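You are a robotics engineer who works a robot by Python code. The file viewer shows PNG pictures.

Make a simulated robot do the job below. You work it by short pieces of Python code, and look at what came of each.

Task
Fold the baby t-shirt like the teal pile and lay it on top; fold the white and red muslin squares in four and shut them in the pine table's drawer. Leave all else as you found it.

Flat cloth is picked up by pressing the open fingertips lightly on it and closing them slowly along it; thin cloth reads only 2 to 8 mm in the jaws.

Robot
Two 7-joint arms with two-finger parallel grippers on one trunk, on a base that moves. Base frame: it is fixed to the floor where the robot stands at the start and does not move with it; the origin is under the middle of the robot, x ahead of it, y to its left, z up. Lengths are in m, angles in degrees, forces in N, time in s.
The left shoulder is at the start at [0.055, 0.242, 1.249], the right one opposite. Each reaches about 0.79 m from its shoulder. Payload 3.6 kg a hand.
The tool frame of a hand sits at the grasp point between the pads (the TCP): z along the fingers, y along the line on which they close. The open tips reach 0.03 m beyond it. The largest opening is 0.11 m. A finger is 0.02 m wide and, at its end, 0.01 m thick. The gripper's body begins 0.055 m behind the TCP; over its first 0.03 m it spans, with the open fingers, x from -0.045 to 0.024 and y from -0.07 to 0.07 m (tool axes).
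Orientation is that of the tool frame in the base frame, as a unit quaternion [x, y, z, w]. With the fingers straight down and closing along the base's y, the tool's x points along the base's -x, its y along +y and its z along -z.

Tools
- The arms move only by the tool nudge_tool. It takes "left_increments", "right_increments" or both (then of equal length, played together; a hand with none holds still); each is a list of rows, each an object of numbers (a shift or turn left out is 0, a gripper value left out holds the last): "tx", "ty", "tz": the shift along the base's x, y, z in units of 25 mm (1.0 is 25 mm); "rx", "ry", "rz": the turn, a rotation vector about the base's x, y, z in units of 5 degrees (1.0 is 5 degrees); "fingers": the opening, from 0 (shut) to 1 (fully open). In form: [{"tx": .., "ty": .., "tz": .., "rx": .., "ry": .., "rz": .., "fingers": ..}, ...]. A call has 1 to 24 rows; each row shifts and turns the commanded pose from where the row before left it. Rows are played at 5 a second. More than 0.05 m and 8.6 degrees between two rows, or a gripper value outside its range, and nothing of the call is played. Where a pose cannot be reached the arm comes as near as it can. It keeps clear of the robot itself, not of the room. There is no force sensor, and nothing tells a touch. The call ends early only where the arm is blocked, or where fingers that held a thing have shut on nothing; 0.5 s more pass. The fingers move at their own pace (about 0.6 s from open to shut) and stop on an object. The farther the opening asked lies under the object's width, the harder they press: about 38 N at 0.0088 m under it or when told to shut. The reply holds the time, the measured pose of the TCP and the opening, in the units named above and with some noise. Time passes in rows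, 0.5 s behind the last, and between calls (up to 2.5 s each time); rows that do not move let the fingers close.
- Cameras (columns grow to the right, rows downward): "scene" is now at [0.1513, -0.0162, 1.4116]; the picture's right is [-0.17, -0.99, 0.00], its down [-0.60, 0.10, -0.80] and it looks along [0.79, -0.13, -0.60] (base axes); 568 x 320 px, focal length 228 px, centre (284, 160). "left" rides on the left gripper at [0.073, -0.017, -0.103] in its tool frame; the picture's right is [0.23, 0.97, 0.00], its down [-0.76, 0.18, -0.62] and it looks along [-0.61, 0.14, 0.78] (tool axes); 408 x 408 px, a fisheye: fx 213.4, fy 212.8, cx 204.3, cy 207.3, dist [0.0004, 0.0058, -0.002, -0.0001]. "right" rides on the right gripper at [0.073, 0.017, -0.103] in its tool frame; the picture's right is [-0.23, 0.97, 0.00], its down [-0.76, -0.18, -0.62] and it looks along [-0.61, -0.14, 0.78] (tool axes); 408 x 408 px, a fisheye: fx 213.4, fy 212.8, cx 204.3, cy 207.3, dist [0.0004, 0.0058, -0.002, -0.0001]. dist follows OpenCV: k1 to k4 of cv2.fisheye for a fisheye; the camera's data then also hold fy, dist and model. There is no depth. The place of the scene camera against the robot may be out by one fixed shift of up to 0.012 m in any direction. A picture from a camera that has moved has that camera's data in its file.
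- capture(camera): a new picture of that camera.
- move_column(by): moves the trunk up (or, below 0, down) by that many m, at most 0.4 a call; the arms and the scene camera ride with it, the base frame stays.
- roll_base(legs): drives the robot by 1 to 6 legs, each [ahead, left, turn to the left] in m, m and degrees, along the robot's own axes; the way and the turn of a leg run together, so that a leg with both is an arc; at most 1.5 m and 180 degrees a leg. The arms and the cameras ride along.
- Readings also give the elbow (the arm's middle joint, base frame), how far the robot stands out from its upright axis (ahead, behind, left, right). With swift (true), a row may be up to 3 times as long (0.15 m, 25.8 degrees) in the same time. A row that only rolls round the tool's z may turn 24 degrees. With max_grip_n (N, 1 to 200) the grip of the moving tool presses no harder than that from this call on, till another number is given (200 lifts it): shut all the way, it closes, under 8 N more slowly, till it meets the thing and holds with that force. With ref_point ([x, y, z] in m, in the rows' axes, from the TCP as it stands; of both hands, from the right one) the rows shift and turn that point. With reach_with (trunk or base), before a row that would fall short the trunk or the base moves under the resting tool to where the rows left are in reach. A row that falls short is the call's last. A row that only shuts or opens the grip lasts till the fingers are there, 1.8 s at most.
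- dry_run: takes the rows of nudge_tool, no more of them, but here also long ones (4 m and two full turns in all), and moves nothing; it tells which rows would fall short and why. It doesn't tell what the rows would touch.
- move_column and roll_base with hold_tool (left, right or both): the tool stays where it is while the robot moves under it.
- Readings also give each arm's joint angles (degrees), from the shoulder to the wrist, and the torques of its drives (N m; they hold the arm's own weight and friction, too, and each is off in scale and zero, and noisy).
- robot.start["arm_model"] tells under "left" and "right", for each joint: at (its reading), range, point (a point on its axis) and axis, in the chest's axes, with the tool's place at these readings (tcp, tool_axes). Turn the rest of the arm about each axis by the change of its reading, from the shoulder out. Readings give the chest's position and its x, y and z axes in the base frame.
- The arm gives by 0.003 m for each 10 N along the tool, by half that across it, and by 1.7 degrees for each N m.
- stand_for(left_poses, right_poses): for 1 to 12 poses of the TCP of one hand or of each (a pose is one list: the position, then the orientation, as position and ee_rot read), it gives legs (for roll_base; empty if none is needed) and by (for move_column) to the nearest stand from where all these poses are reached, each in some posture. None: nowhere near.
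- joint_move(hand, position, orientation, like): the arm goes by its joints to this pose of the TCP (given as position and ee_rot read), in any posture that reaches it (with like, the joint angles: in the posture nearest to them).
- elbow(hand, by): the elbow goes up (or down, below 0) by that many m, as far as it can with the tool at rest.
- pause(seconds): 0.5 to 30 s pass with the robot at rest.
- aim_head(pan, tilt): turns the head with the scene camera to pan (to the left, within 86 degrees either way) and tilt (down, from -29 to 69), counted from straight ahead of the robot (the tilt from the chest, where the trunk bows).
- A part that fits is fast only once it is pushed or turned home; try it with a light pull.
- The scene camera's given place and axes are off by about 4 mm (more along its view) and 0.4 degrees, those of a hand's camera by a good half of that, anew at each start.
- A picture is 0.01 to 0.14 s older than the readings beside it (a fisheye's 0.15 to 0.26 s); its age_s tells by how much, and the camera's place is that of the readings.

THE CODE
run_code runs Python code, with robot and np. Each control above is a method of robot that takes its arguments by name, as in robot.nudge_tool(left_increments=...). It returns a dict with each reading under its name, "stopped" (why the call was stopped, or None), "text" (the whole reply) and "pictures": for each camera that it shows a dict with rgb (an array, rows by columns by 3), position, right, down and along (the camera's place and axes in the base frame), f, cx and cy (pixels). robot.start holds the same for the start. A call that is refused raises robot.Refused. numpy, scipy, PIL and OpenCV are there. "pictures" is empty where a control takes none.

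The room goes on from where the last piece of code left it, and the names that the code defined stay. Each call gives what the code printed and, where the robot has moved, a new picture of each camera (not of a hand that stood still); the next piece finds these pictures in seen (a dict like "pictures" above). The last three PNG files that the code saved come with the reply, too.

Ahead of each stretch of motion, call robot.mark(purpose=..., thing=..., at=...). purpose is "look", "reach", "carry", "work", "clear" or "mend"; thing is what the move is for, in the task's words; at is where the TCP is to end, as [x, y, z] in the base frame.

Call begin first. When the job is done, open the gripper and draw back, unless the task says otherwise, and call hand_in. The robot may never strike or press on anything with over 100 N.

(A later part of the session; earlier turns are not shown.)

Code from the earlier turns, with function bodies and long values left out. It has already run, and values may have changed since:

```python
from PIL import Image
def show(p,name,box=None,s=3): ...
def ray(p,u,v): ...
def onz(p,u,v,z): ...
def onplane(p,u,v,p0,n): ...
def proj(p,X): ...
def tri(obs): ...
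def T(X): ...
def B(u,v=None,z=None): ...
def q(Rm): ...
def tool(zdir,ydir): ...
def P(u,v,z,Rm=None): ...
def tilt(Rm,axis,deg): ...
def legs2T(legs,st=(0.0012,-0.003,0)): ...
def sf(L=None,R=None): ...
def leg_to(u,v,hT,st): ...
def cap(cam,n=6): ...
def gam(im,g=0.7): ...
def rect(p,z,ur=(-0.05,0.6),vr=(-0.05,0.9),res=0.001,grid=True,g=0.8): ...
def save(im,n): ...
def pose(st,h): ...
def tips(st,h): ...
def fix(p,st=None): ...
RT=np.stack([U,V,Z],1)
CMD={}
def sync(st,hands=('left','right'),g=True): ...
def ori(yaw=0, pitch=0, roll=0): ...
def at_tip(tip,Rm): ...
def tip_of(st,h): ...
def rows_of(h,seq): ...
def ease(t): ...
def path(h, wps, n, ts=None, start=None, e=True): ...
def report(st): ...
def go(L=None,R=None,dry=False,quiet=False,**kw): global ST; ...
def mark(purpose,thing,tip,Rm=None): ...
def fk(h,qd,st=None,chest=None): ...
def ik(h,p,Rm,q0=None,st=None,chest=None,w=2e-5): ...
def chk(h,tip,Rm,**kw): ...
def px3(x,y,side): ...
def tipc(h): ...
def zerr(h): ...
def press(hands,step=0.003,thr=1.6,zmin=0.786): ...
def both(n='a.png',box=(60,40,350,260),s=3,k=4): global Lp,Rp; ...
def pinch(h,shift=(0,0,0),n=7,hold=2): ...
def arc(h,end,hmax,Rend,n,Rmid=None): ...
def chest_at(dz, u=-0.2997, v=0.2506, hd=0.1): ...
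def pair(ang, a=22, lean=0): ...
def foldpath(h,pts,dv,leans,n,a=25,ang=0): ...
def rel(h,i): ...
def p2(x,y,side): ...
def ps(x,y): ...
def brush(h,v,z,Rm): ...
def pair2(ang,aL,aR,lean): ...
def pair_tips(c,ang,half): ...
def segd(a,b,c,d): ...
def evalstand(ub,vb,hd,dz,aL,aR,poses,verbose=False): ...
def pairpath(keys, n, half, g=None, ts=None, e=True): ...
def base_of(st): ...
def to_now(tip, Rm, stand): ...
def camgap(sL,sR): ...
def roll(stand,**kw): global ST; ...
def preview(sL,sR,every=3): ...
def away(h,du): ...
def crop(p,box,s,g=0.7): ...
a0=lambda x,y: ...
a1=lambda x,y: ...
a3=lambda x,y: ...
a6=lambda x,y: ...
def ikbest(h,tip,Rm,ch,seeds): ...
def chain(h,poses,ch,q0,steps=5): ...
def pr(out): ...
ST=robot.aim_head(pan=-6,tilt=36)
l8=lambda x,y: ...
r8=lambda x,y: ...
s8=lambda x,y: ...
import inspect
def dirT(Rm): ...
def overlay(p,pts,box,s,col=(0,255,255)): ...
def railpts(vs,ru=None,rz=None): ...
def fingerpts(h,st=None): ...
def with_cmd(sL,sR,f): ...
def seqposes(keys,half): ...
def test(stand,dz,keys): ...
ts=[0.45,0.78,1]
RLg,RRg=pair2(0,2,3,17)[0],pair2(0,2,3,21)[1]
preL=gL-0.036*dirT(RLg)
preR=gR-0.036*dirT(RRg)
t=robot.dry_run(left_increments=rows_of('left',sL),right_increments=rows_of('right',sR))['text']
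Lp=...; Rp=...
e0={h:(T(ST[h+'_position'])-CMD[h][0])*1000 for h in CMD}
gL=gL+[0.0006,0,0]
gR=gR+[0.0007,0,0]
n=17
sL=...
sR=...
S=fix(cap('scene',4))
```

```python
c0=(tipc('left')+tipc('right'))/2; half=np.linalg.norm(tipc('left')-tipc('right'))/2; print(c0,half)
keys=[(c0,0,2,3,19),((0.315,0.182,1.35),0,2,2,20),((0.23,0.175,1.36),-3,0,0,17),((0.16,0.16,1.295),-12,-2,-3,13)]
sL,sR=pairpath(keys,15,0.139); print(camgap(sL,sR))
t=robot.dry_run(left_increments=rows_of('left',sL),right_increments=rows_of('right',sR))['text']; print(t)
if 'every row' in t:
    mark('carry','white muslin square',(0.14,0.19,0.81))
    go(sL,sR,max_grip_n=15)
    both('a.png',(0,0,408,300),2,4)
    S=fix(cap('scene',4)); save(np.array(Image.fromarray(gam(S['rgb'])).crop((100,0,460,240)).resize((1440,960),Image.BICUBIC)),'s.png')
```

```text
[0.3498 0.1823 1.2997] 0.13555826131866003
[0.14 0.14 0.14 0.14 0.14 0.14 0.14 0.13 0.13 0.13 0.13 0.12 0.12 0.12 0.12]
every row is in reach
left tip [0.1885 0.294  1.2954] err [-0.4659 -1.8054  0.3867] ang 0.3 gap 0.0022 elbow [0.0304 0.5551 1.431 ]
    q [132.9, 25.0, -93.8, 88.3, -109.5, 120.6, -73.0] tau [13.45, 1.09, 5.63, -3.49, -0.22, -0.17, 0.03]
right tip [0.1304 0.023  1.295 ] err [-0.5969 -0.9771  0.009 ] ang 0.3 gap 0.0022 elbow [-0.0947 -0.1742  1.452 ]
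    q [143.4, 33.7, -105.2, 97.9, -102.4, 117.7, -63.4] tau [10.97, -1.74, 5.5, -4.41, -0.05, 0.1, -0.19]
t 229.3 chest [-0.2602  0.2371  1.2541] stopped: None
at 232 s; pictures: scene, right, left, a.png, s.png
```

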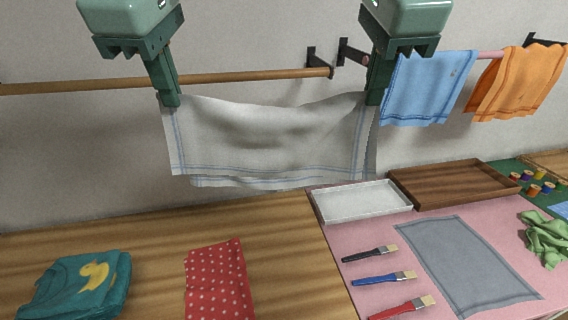

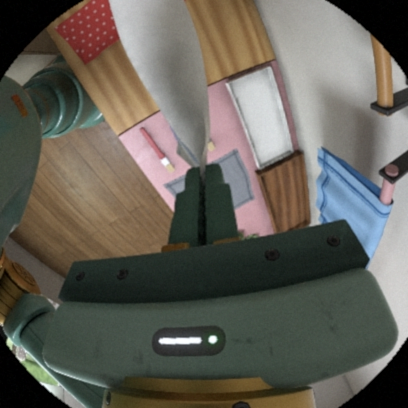

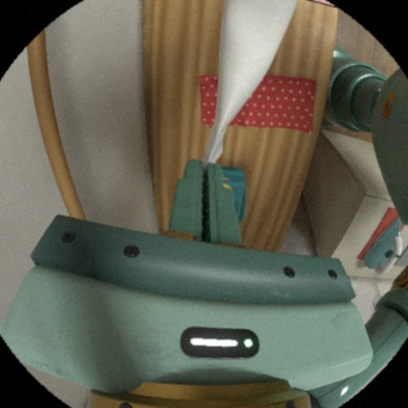

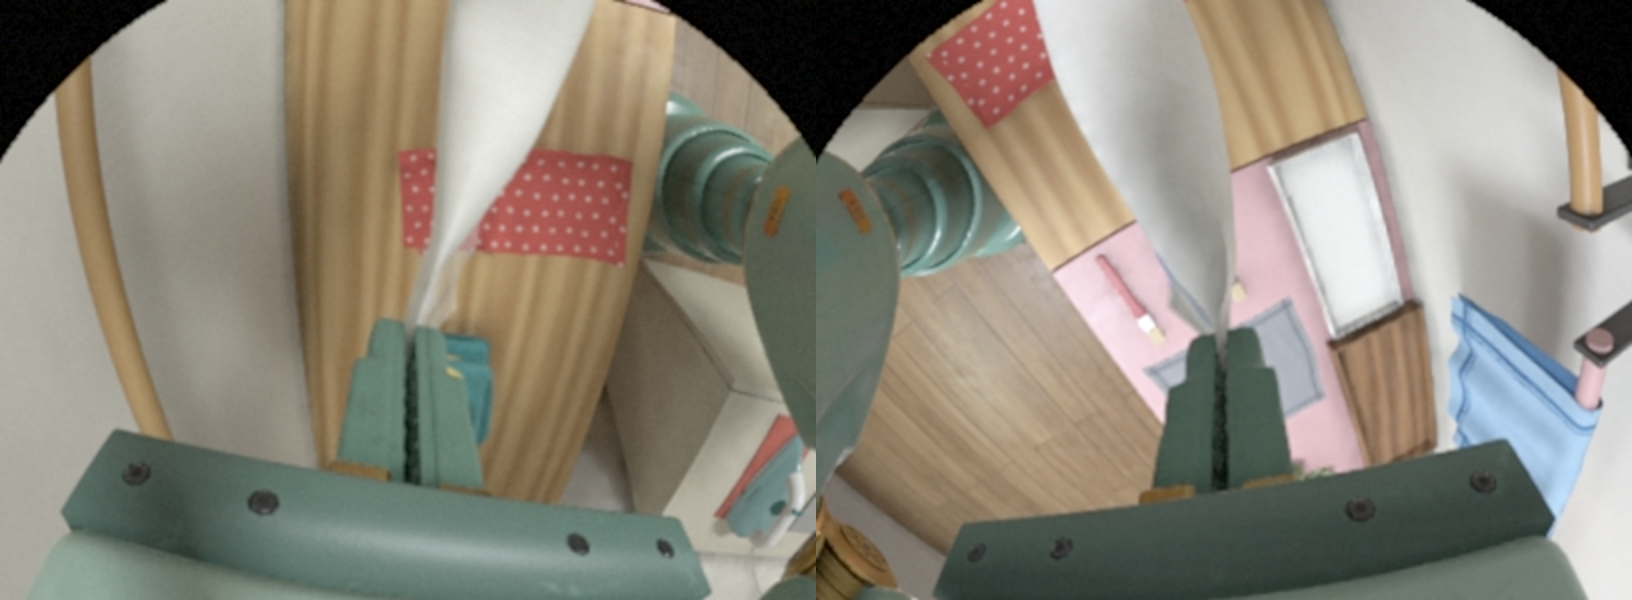

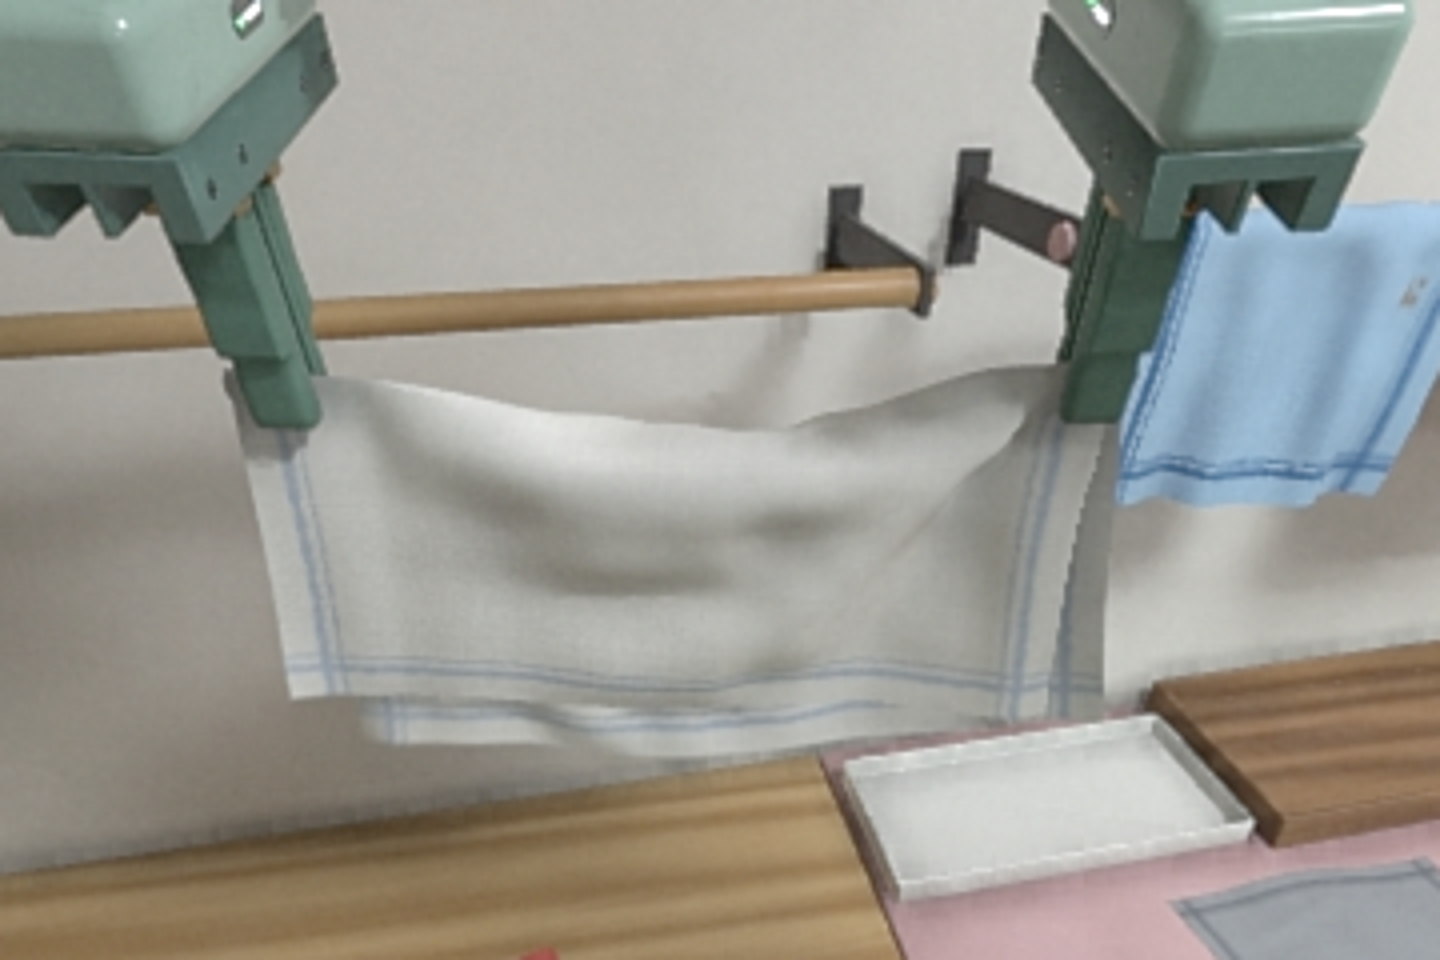

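```python
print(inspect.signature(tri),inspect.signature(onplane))
tl,tr=tipc('left'),tipc('right'); nrm=np.cross(tl-tr,[0,0,1]); nrm/=np.linalg.norm(nrm)
def hit(p,px,P0,n):
    d=np.array(p['along'])+np.array(p['right'])*(px[0]-p['cx'])/p['f']+np.array(p['down'])*(px[1]-p['cy'])/p['f']
    o=T(p['position']); dT=RT.T@d; t=((P0-o)@n)/(dT@n); return o+t*dT
for name,px in dict(topL=(228,372),frontL=(290,698),backL=(372,735),frontR=(1047,718),backR=(1102,712),midfront=(700,712),midback=(680,757)).items():
    q=(px[0]/4+100-0.5,px[1]/4-0.5); print(name,[np.round(hit(S,q,tl+o*nrm,nrm),3) for o in (-0.02,0,0.02)])
print(nrm)
qL0=ST['left_joint angles']; qR0=ST['right_joint angles']
same=[((0.16,0.16,1.295),-12,-2,-3,13),((0.16,0.08,1.14),45,-5,-7,0),((0.155,-0.005,1.0),90,-8,-10,-18),((0.155,0.195,0.81),90,-8,-10,-22)]
for dz in (0,-0.1,-0.2): test((-0.294,0.239,-6.2),dz,same)
for dz in (0,-0.1): test((-0.29,0.243,2),dz,same)
```

```text
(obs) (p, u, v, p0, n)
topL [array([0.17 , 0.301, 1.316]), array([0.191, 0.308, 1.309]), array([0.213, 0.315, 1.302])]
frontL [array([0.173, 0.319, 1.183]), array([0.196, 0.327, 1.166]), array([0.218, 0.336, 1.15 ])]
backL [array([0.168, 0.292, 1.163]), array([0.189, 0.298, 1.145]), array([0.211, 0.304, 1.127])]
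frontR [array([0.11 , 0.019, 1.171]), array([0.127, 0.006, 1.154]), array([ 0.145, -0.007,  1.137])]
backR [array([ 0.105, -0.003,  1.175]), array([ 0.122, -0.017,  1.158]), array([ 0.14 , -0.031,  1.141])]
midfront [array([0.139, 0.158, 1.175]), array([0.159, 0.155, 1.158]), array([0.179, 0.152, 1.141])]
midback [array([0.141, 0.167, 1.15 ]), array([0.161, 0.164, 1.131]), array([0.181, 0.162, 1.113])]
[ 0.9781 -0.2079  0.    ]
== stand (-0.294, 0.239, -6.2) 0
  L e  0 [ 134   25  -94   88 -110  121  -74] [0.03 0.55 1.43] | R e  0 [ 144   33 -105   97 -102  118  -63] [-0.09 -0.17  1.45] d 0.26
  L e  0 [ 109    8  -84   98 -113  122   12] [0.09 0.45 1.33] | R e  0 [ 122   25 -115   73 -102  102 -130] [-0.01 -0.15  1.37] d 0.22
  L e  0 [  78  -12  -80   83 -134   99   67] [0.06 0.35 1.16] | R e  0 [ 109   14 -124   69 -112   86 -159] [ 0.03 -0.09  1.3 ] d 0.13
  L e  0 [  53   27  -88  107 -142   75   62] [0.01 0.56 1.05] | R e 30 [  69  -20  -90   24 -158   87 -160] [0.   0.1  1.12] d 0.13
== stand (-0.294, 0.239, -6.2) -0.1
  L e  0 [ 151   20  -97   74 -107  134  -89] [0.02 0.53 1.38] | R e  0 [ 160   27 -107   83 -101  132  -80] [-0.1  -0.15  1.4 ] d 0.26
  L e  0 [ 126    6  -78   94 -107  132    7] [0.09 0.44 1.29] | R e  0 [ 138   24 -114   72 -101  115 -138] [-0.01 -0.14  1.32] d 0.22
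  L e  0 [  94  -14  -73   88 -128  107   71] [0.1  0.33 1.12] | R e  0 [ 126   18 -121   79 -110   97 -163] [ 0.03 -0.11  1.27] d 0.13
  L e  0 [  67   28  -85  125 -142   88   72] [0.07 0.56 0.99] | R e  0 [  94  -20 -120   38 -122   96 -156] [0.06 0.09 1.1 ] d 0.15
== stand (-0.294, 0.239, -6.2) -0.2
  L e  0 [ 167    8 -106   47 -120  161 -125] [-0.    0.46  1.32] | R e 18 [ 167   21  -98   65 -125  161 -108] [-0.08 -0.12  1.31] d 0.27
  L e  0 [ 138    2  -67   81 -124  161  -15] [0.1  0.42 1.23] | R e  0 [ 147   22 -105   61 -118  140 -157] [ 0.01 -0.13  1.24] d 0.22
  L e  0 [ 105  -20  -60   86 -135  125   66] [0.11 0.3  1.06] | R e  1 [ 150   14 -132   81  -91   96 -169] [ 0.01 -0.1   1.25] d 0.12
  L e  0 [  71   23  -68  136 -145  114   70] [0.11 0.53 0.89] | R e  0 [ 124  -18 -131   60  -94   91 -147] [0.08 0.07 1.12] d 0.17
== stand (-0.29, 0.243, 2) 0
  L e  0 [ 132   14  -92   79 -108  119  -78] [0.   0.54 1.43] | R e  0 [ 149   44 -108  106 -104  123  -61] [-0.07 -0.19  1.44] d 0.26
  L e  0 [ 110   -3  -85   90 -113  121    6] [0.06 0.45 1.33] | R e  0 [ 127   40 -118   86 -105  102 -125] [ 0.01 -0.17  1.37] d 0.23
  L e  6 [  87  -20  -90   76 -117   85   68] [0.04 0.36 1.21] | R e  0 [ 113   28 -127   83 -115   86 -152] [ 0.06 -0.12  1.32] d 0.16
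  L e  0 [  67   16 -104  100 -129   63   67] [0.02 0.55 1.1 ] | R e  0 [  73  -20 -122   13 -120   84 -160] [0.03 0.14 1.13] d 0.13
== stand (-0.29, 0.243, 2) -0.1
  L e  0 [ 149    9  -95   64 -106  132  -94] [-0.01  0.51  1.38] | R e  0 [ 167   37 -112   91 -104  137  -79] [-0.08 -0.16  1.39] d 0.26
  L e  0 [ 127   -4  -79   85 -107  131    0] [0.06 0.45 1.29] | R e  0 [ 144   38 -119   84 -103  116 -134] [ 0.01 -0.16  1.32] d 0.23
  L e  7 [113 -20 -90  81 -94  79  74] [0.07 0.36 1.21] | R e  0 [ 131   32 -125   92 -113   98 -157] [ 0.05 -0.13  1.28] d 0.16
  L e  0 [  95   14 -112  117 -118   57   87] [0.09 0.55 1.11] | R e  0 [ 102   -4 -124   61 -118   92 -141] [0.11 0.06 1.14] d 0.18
at 232 s; pictures: none, as the robot has not moved
```

```python
mark('carry','white muslin square',(0.15,0.188,0.81))
ST=robot.move_column(by=-0.12); sync(ST,g=False); report(ST)
c1=(tipc('left')+tipc('right'))/2; hf=0.1415
keysA=[(c1,-12,-2,-3,13),((0.16,0.085,1.10),42,-5,-7,-2),((0.152,-0.005,1.0),90,-7,-9,-18)]
aL_,aR_=pairpath(keysA,18,hf); go(aL_,aR_,dry=True); print(camgap(aL_,aR_))
keysB=[keysA[-1],((0.151,0.004,0.968),90,-7,-9,-18),((0.15,0.052,0.925),90,-7,-9,-19),((0.15,0.12,0.86),90,-7,-9,-21),((0.15,0.188,0.811),90,-7,-9,-24)]
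bL,bR=with_cmd(aL_,aR_,lambda: pairpath(keysB,10,hf))
go(aL_[1::2]+bL,aR_[1::2]+bR,dry=True); preview(aL_+bL,aR_+bR,3)
```

```text
left tip [0.1868 0.2951 1.1765] err [0. 0. 0.] ang 0.0 gap 0.0022 elbow [0.0497 0.5669 1.3251]
    q [144.1, 27.6, -95.9, 96.5, -102.9, 117.3, -66.4] tau [11.68, 1.26, 4.55, -3.4, -0.36, -0.3, 0.04]
right tip [0.1291 0.023  1.1768] err [0. 0. 0.] ang 0.0 gap 0.0022 elbow [-0.0675 -0.1937  1.3249]
    q [149.4, 37.1, -99.6, 105.3, -104.0, 122.3, -60.0] tau [9.63, -1.72, 5.63, -4.16, -0.2, -0.06, -0.09]
t 233.6 chest [-0.2232  0.2334  1.1343] stopped: None
dry: every row is in reach | max step [(31, np.float64(7.8)), (20, np.float64(7.9))]
[0.12 0.12 0.12 0.12 0.12 0.12 0.11 0.11 0.11 0.11 0.11 0.11 0.1  0.1  0.1  0.1  0.1  0.1 ]
dry: every row is in reach | max step [(62, np.float64(15.6)), (41, np.float64(15.7))]
2 L e0 elb [0.05 0.55 1.33] wr [0.12 0.28 1.38] q [ 144   25  -96   98 -102  121  -53] R e0 elb [-0.06 -0.2   1.31] wr [0.12 0.02 1.38] q [ 147   38 -103  100 -104  120  -75]
5 L e0 elb [0.07 0.52 1.32] wr [0.1  0.24 1.36] q [140  20 -92 100 -99 123 -29] R e0 elb [-0.04 -0.19  1.3 ] wr [0.18 0.   1.36] q [ 143   35 -108   90 -104  118 -101]
8 L e0 elb [0.09 0.48 1.29] wr [0.09 0.19 1.32] q [132  11 -86  99 -95 119   5] R e0 elb [-0.01 -0.15  1.29] wr [0.24 0.   1.32] q [ 138   28 -113   77 -104  115 -130]
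11 L e0 elb [0.11 0.42 1.24] wr [0.07 0.14 1.28] q [121   2 -82  97 -97 109  39] R e0 elb [ 0.02 -0.12  1.28] wr [0.27 0.02 1.28] q [ 133   21 -116   71 -105  112 -152]
14 L e0 elb [0.11 0.37 1.2 ] wr [0.05 0.09 1.24] q [ 113   -7  -81   93 -103   99   66] R e0 elb [ 0.03 -0.11  1.26] wr [0.27 0.05 1.24] q [ 130   19 -118   73 -108  106 -163]
17 L e0 elb [0.1  0.34 1.17] wr [0.04 0.06 1.21] q [ 109  -13  -82   89 -109   92   81] R e0 elb [ 0.04 -0.12  1.26] wr [0.26 0.06 1.21] q [ 128   19 -119   79 -111  101 -166]
20 L e0 elb [0.12 0.37 1.14] wr [0.04 0.1  1.15] q [ 102   -7  -87   99 -115   87   86] R e0 elb [ 0.05 -0.1   1.23] wr [0.26 0.1  1.15] q [ 122   15 -119   79 -114   97 -158]
23 L e0 elb [0.13 0.46 1.09] wr [0.04 0.18 1.08] q [  94    9  -94  117 -124   80   92] R e0 elb [ 0.08 -0.02  1.18] wr [0.26 0.18 1.08] q [ 112    1 -120   69 -116   96 -150]
26 L e0 elb [0.12 0.54 1.05] wr [0.04 0.26 1.02] q [  87   23 -100  127 -132   72   91] R e0 elb [0.07 0.06 1.12] wr [0.26 0.26 1.02] q [ 103  -15 -122   50 -117   97 -152]
27 L e0 elb [0.11 0.55 1.05] wr [0.04 0.28 1.01] q [  86   26 -102  129 -134   70   91] R e0 elb [0.07 0.08 1.11] wr [0.26 0.28 1.01] q [ 101  -18 -123   44 -117   98 -154]
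at 234 s; pictures: scene, right, left
```

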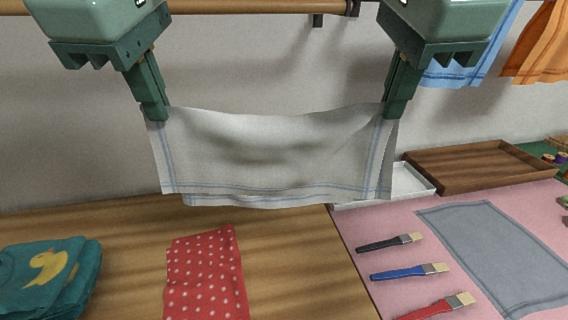

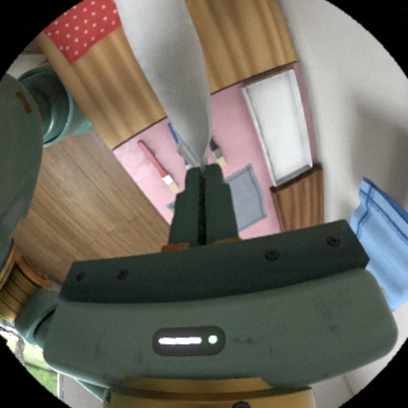

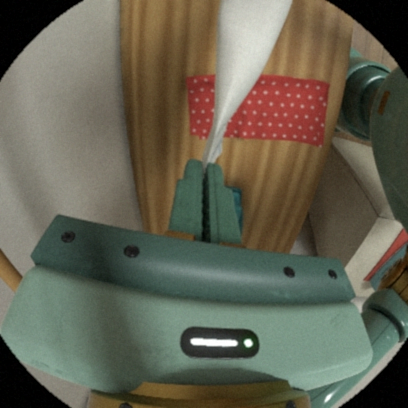

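```python
go(aL_,aR_)
both('a.png',(0,0,408,300),2,4)
go(bL,bR,dry=True)
```

```text
left tip [ 0.0121 -0.0053  0.9978] err [ 1.8968 -0.2816 -2.219 ] ang 0.6 gap 0.0022 elbow [0.1047 0.3422 1.169 ]
    q [108.1, -12.9, -81.9, 88.9, -109.6, 92.3, 80.3] tau [12.74, 2.18, 7.24, -0.86, -0.04, -0.31, 0.05]
right tip [ 0.2943 -0.0055  0.9983] err [ 0.8836 -0.6068 -1.6804] ang 0.3 gap 0.0022 elbow [ 0.037  -0.1153  1.2561]
    q [128.7, 18.9, -119.7, 78.9, -110.3, 100.4, -165.6] tau [16.72, 0.45, 6.52, -3.42, -0.14, -0.06, -0.25]
t 239.2 chest [-0.2226  0.233   1.1339] stopped: None
dry: every row is in reach | max step [(37, np.float64(1.0)), (37, np.float64(1.0))]
at 240 s; pictures: scene, right, left, a.png
```

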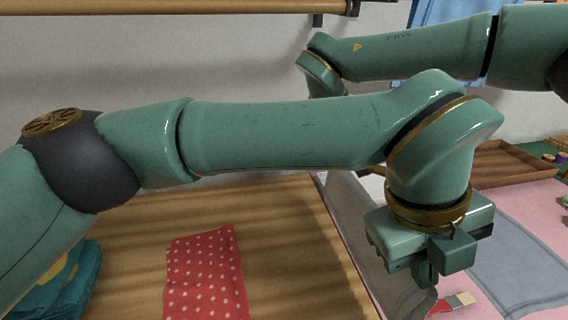

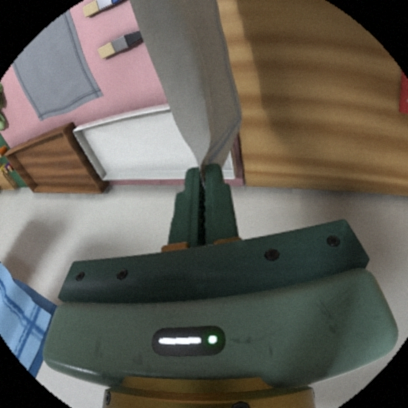

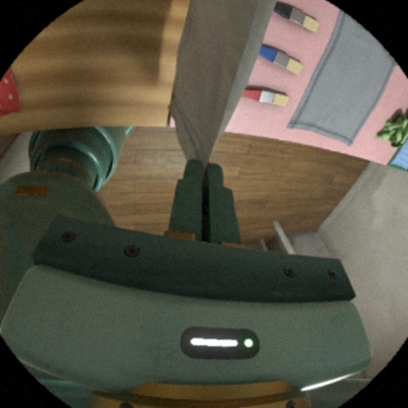

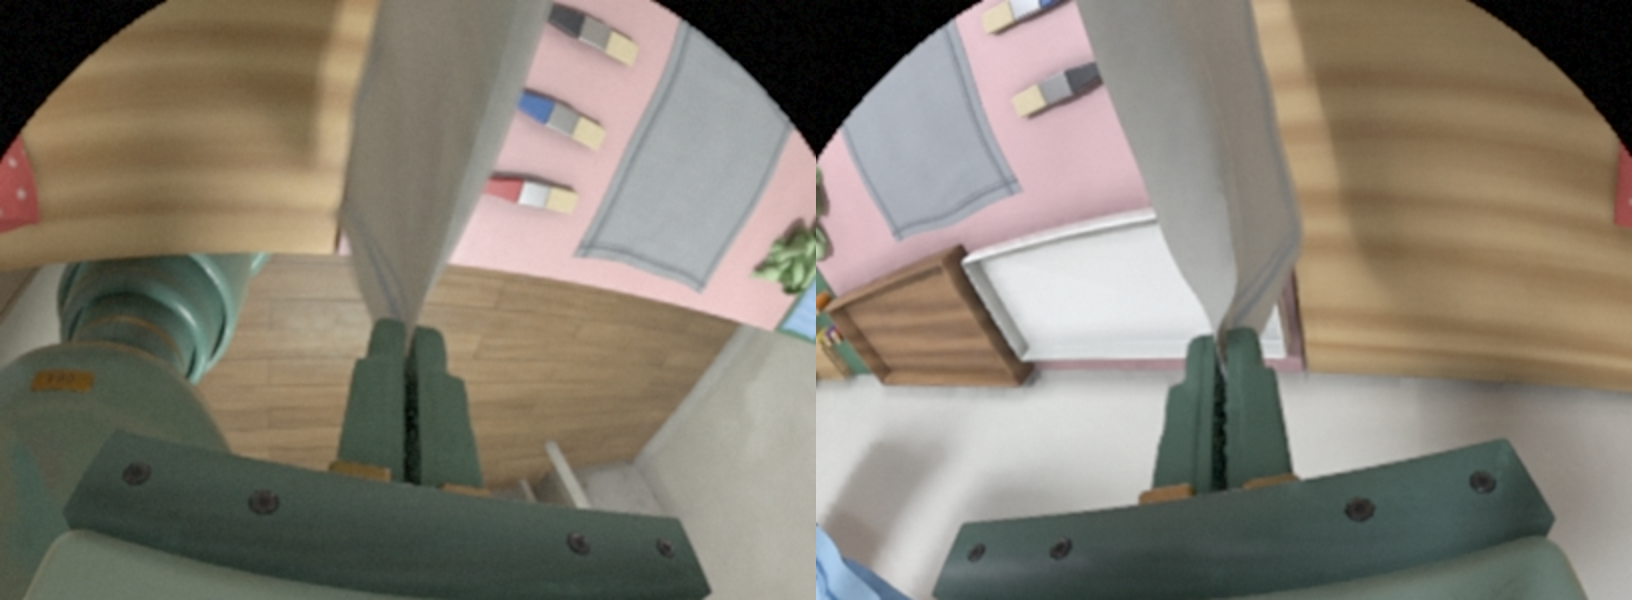

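```python
keysB=[keysA[-1],((0.151,0.007,0.970),90,-7,-9,-18),((0.15,0.054,0.926),90,-7,-9,-19),((0.15,0.122,0.861),90,-7,-9,-21),((0.15,0.19,0.8125),90,-7,-9,-24)]
bL,bR=pairpath(keysB,14,hf)
go(bL,bR)
both('a.png',(0,0,408,300),2,4)
S=fix(cap('scene',4))
ims=[rect(p,0.803,(-0.08,0.38),(-0.06,0.28),0.0006) for p in (Lp,Rp,S)]
save(np.hstack(ims),'b.png')
```

```text
left tip [0.0089 0.1896 0.8109] err [ 0.6781 -0.51   -1.6021] ang 0.6 gap 0.0022 elbow [0.1127 0.5551 1.046 ]
    q [85.8, 26.6, -100.9, 128.8, -133.2, 71.1, 89.9] tau [12.04, 0.12, 5.34, 2.0, 0.06, -0.2, 0.01]
right tip [0.2916 0.1903 0.811 ] err [ 0.1874  0.1924 -1.4689] ang 0.3 gap 0.0022 elbow [0.0687 0.0834 1.1141]
    q [101.5, -19.0, -124.8, 44.4, -114.8, 96.6, -153.1] tau [16.35, 0.66, 3.87, -2.89, -0.1, 0.2, -0.2]
t 243.8 chest [-0.2225  0.2333  1.1339] stopped: None
at 244 s; pictures: scene, right, left, a.png, b.png
```

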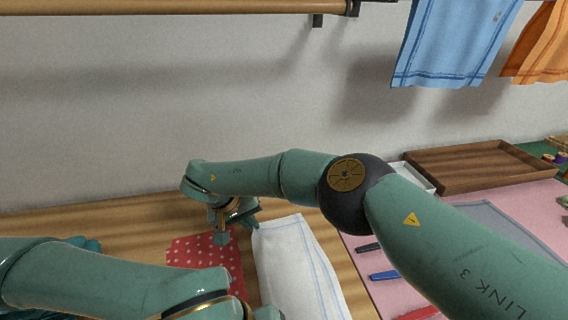

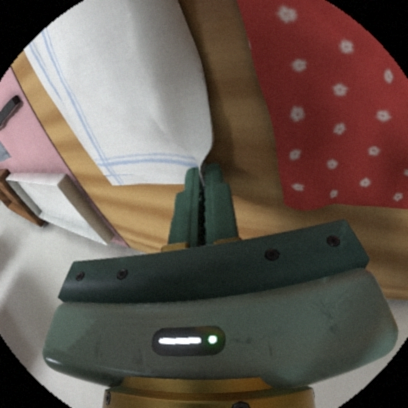

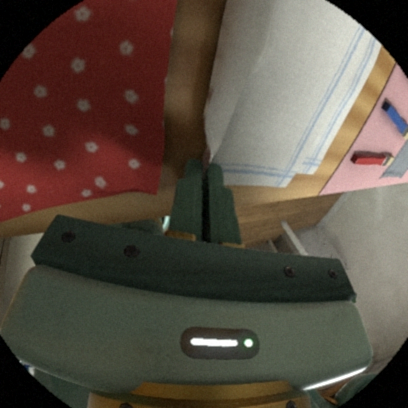

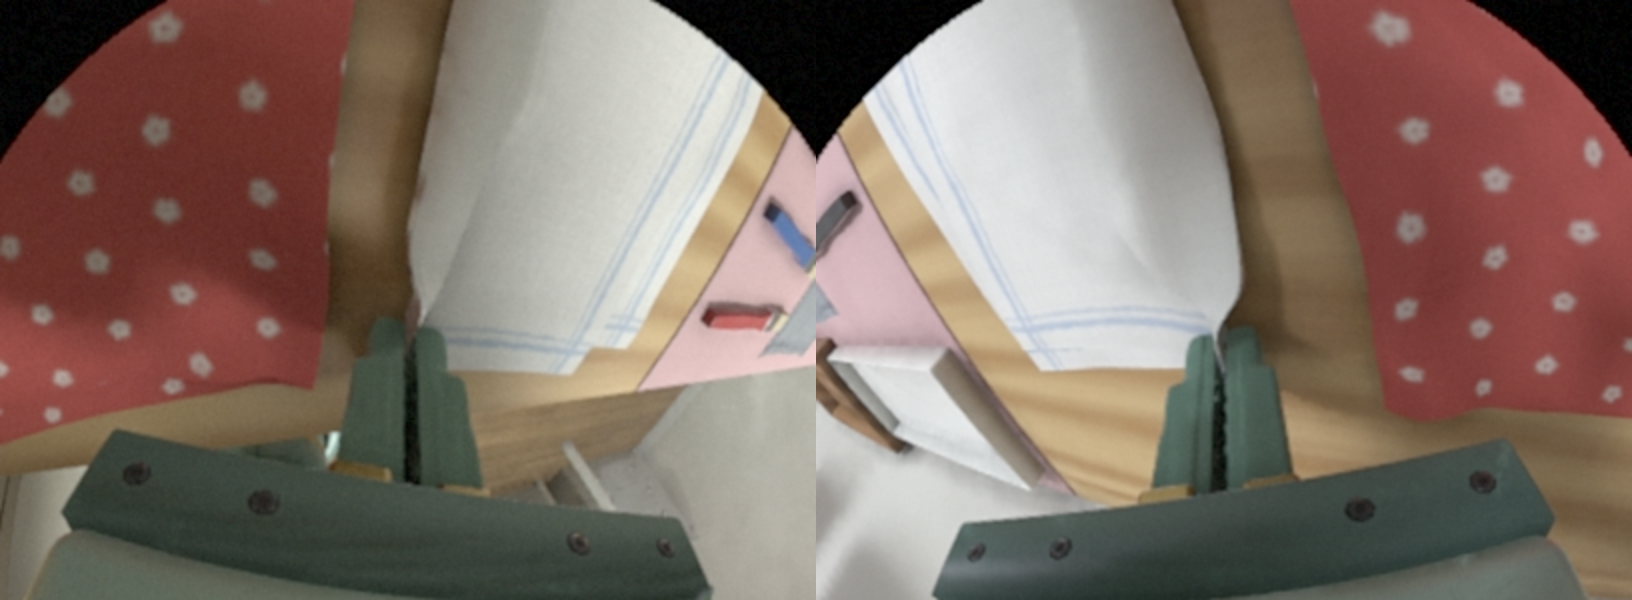

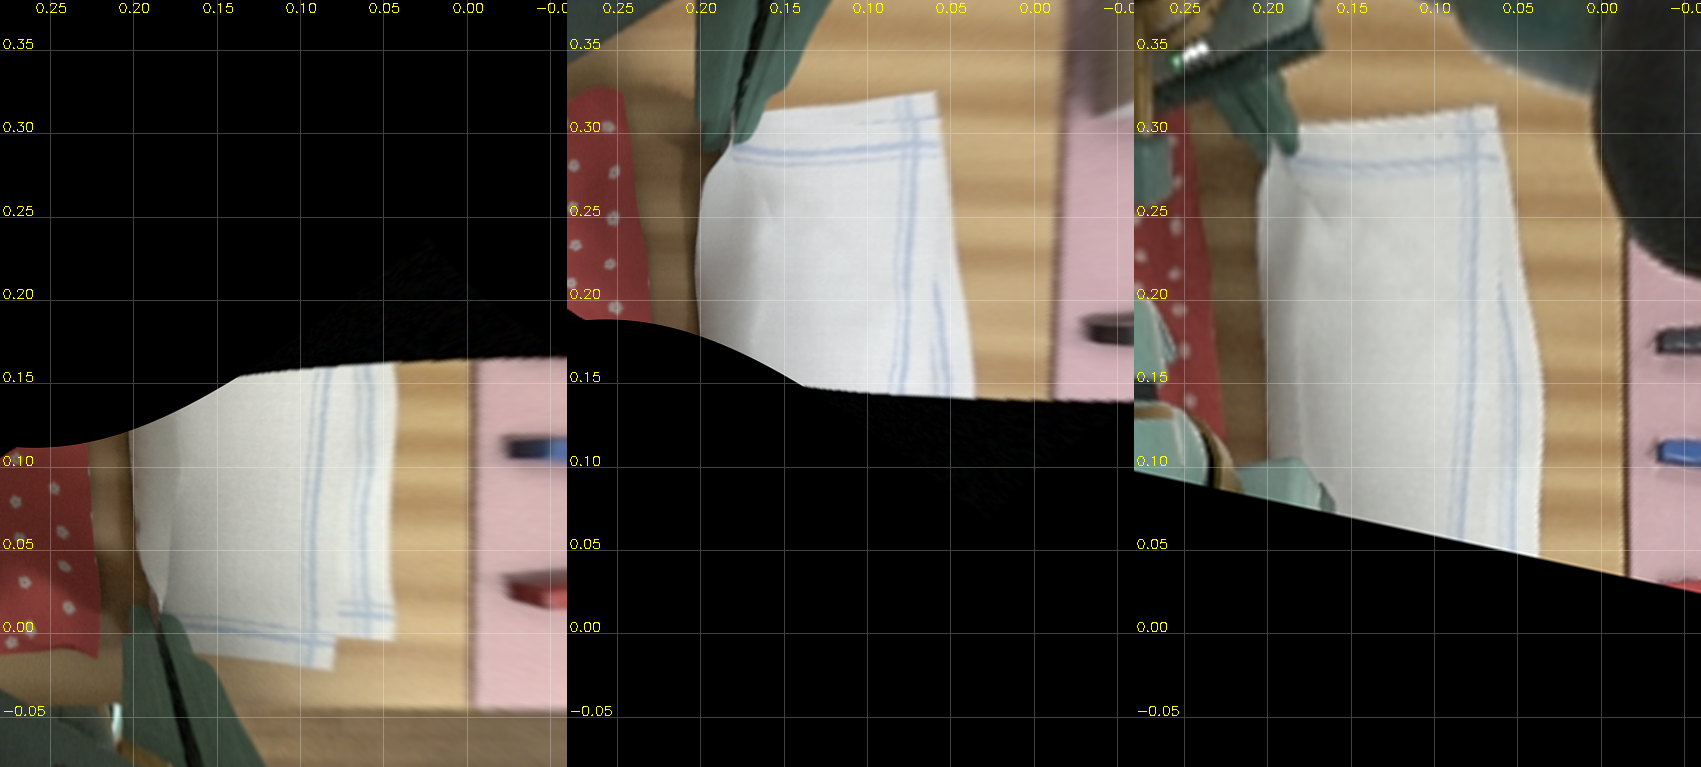

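```python
tl=tipc('left')
Rl2=pair2(90,-2,-9,-15)[0]
l1=path('left',[(tl+[0,0,0.003],None,0.12)],3,e=False)
l2=path('left',[((0.008,0.208,0.821),pair2(90,-7,-9,-20)[0],0.12),((0.005,0.214,0.855),pair2(90,-6,-9,-16)[0],0.12),((-0.006,0.15,0.865),pair2(90,-4,-9,-16)[0],0.05),((-0.016,0.095,0.825),Rl2,0.0)],14,ts=[0.28,0.48,0.74,1],start=l1[-1])
l3=path('left',[((-0.016,0.092,0.802),Rl2,0.0),((-0.010,0.055,0.802),Rl2,0.0)],6,start=l2[-1])
go(l1+l2+l3,None,dry=True); preview(l1+l2+l3,None,3)
```

```text
dry: every row is in reach | max step [(30, np.float64(1.9))]
2 L e0 elb [0.11 0.56 1.05] wr [0.04 0.28 1.01] q [  86   27 -101  130 -134   71   90] 
5 L e0 elb [0.11 0.56 1.06] wr [0.04 0.28 1.02] q [  88   27 -101  130 -133   73   90] 
8 L e0 elb [0.12 0.55 1.08] wr [0.03 0.28 1.05] q [  93   26 -100  133 -129   79   91] 
11 L e0 elb [0.13 0.49 1.1 ] wr [0.01 0.23 1.08] q [  96   15  -97  128 -128   84   96] 
14 L e0 elb [0.13 0.43 1.08] wr [-0.    0.17  1.06] q [  94    3  -99  119 -132   85   99] 
17 L e0 elb [0.12 0.41 1.07] wr [-0.01  0.15  1.03] q [  91   -1 -102  114 -135   83  100] 
20 L e0 elb [0.12 0.39 1.06] wr [-0.01  0.13  1.01] q [  89   -3 -103  109 -135   82   99] 
22 L e0 elb [0.11 0.37 1.06] wr [-0.    0.11  1.01] q [  89   -7 -102  104 -134   81   97]
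at 244 s; pictures: scene
```

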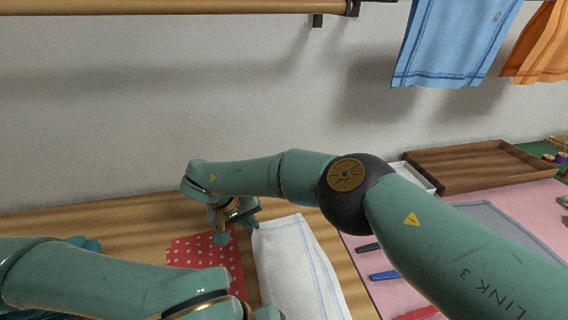

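```python
mark('reach','white muslin square (top corner, to line it up)',(-0.016,0.092,0.802),Rl2)
go(l1+l2,None)
both('a.png',(0,0,408,300),2,4)
S=fix(cap('scene',4))
ims=[rect(p,0.803,(-0.08,0.38),(-0.06,0.28),0.0006) for p in (Lp,Rp,S)]
save(np.hstack(ims),'b.png')
```

```text
left tip [-0.0149  0.0942  0.8232] err [ 1.2892 -0.9357 -1.7601] ang 0.5 gap 0.0 elbow [0.1232 0.4066 1.073 ]
    q [91.8, -0.6, -101.0, 114.0, -133.5, 83.5, 99.5] tau [11.39, 0.07, 6.57, 1.62, -0.24, -0.3, 0.01]
right tip [0.2918 0.1902 0.8111] err [ 0.3041  0.1125 -1.3689] ang 0.3 gap 0.0022 elbow [0.0687 0.0834 1.1141]
    q [101.5, -19.0, -124.8, 44.4, -114.8, 96.6, -153.1] tau [16.12, 1.01, 3.67, -3.06, -0.17, 0.18, -0.22]
t 247.6 chest [-0.2225  0.2333  1.134 ] stopped: None
at 248 s; pictures: scene, left, a.png, b.png
```

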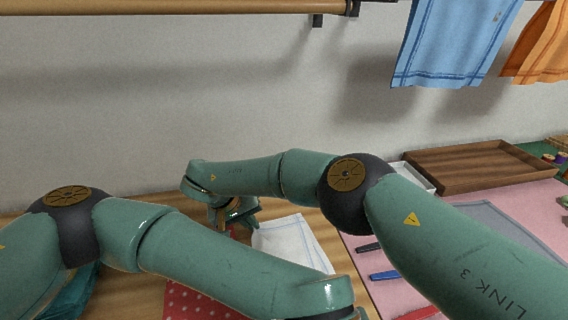

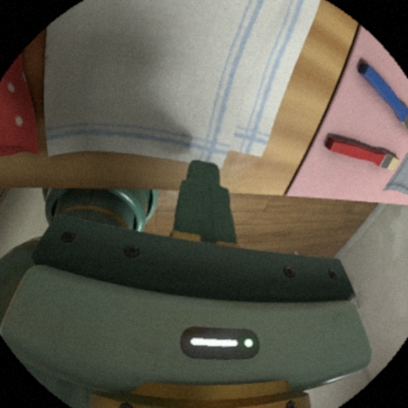

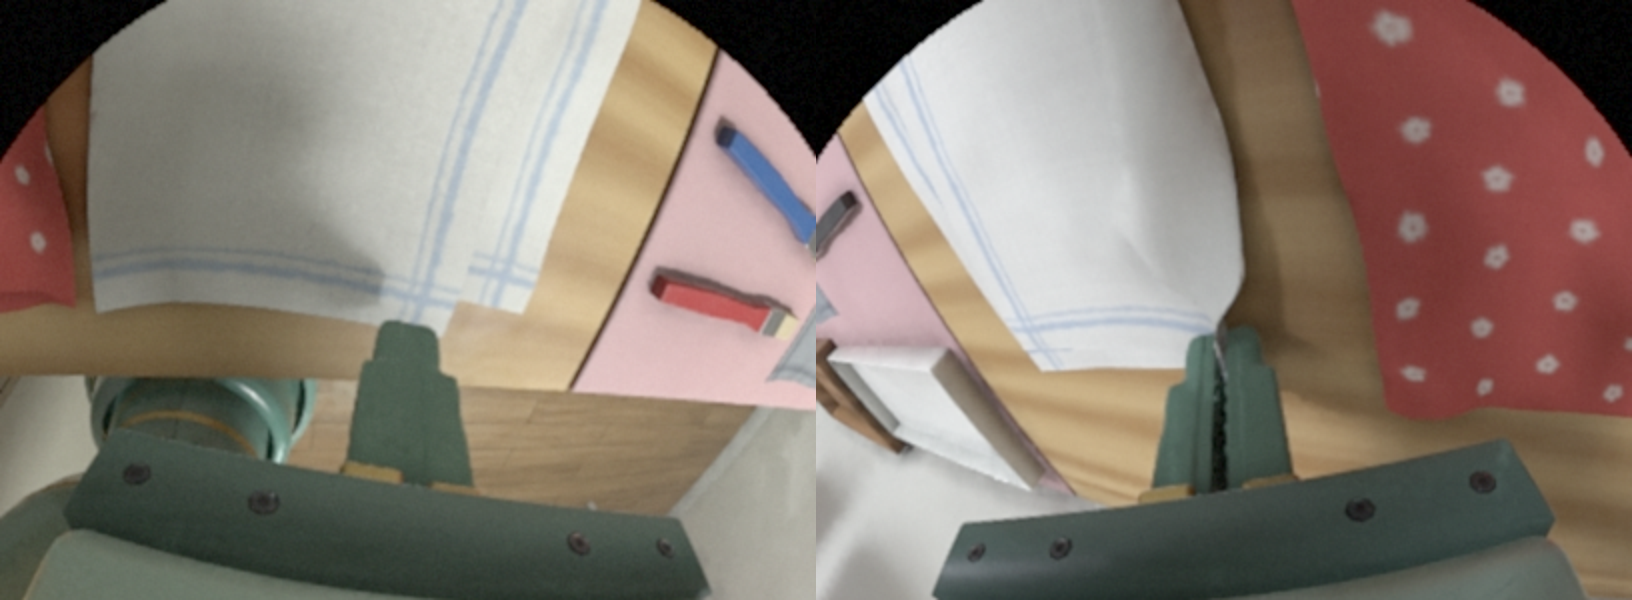

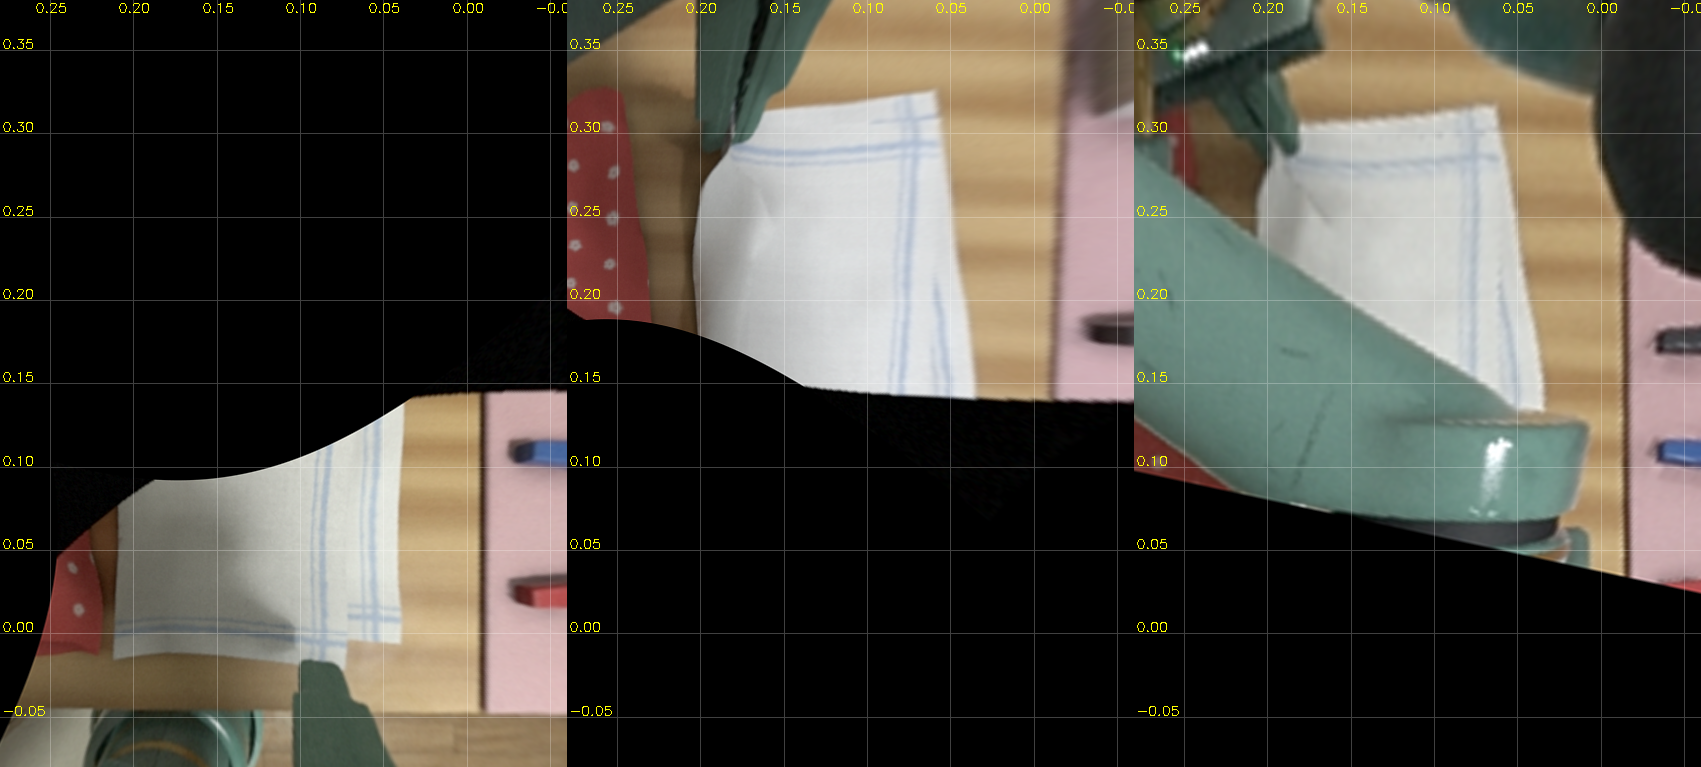

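```python
mark('work','white muslin square (line up the top corner)',(-0.016,0.042,0.802),Rl2)
go(path('left',[((-0.0195,0.081,0.8045),None,None)],3),None,quiet=True); print(zerr('left'),ST['left_joint torques'])
if zerr('left')<-0.6: press(['left'],step=0.002,thr=-0.6,zmin=0.796)
z0=tipc('left')[2]; print(z0,zerr('left'))
go(path('left',[((-0.016,0.043,z0+(0.0005 if zerr('left')>0.3 else 0)),None,None)],7),None,quiet=True); print(zerr('left'))
both('a.png',(0,0,408,300),2,4)
S=fix(cap('scene',4))
ims=[rect(p,0.803,(-0.08,0.38),(-0.06,0.28),0.0006) for p in (Lp,Rp,S)]
save(np.hstack(ims),'b.png')
```

```text
-1.1601223112239767 [11.88, -1.27, 6.03, 1.17, -0.13, -0.17, -0.07]
[('left', np.float64(0.8025), np.float64(0.6), [11.22, -1.02, 4.64, 1.52])]
0.8025 0.6398776887759361
0.13987768877599116
at 251 s; pictures: scene, left, a.png, b.png
```

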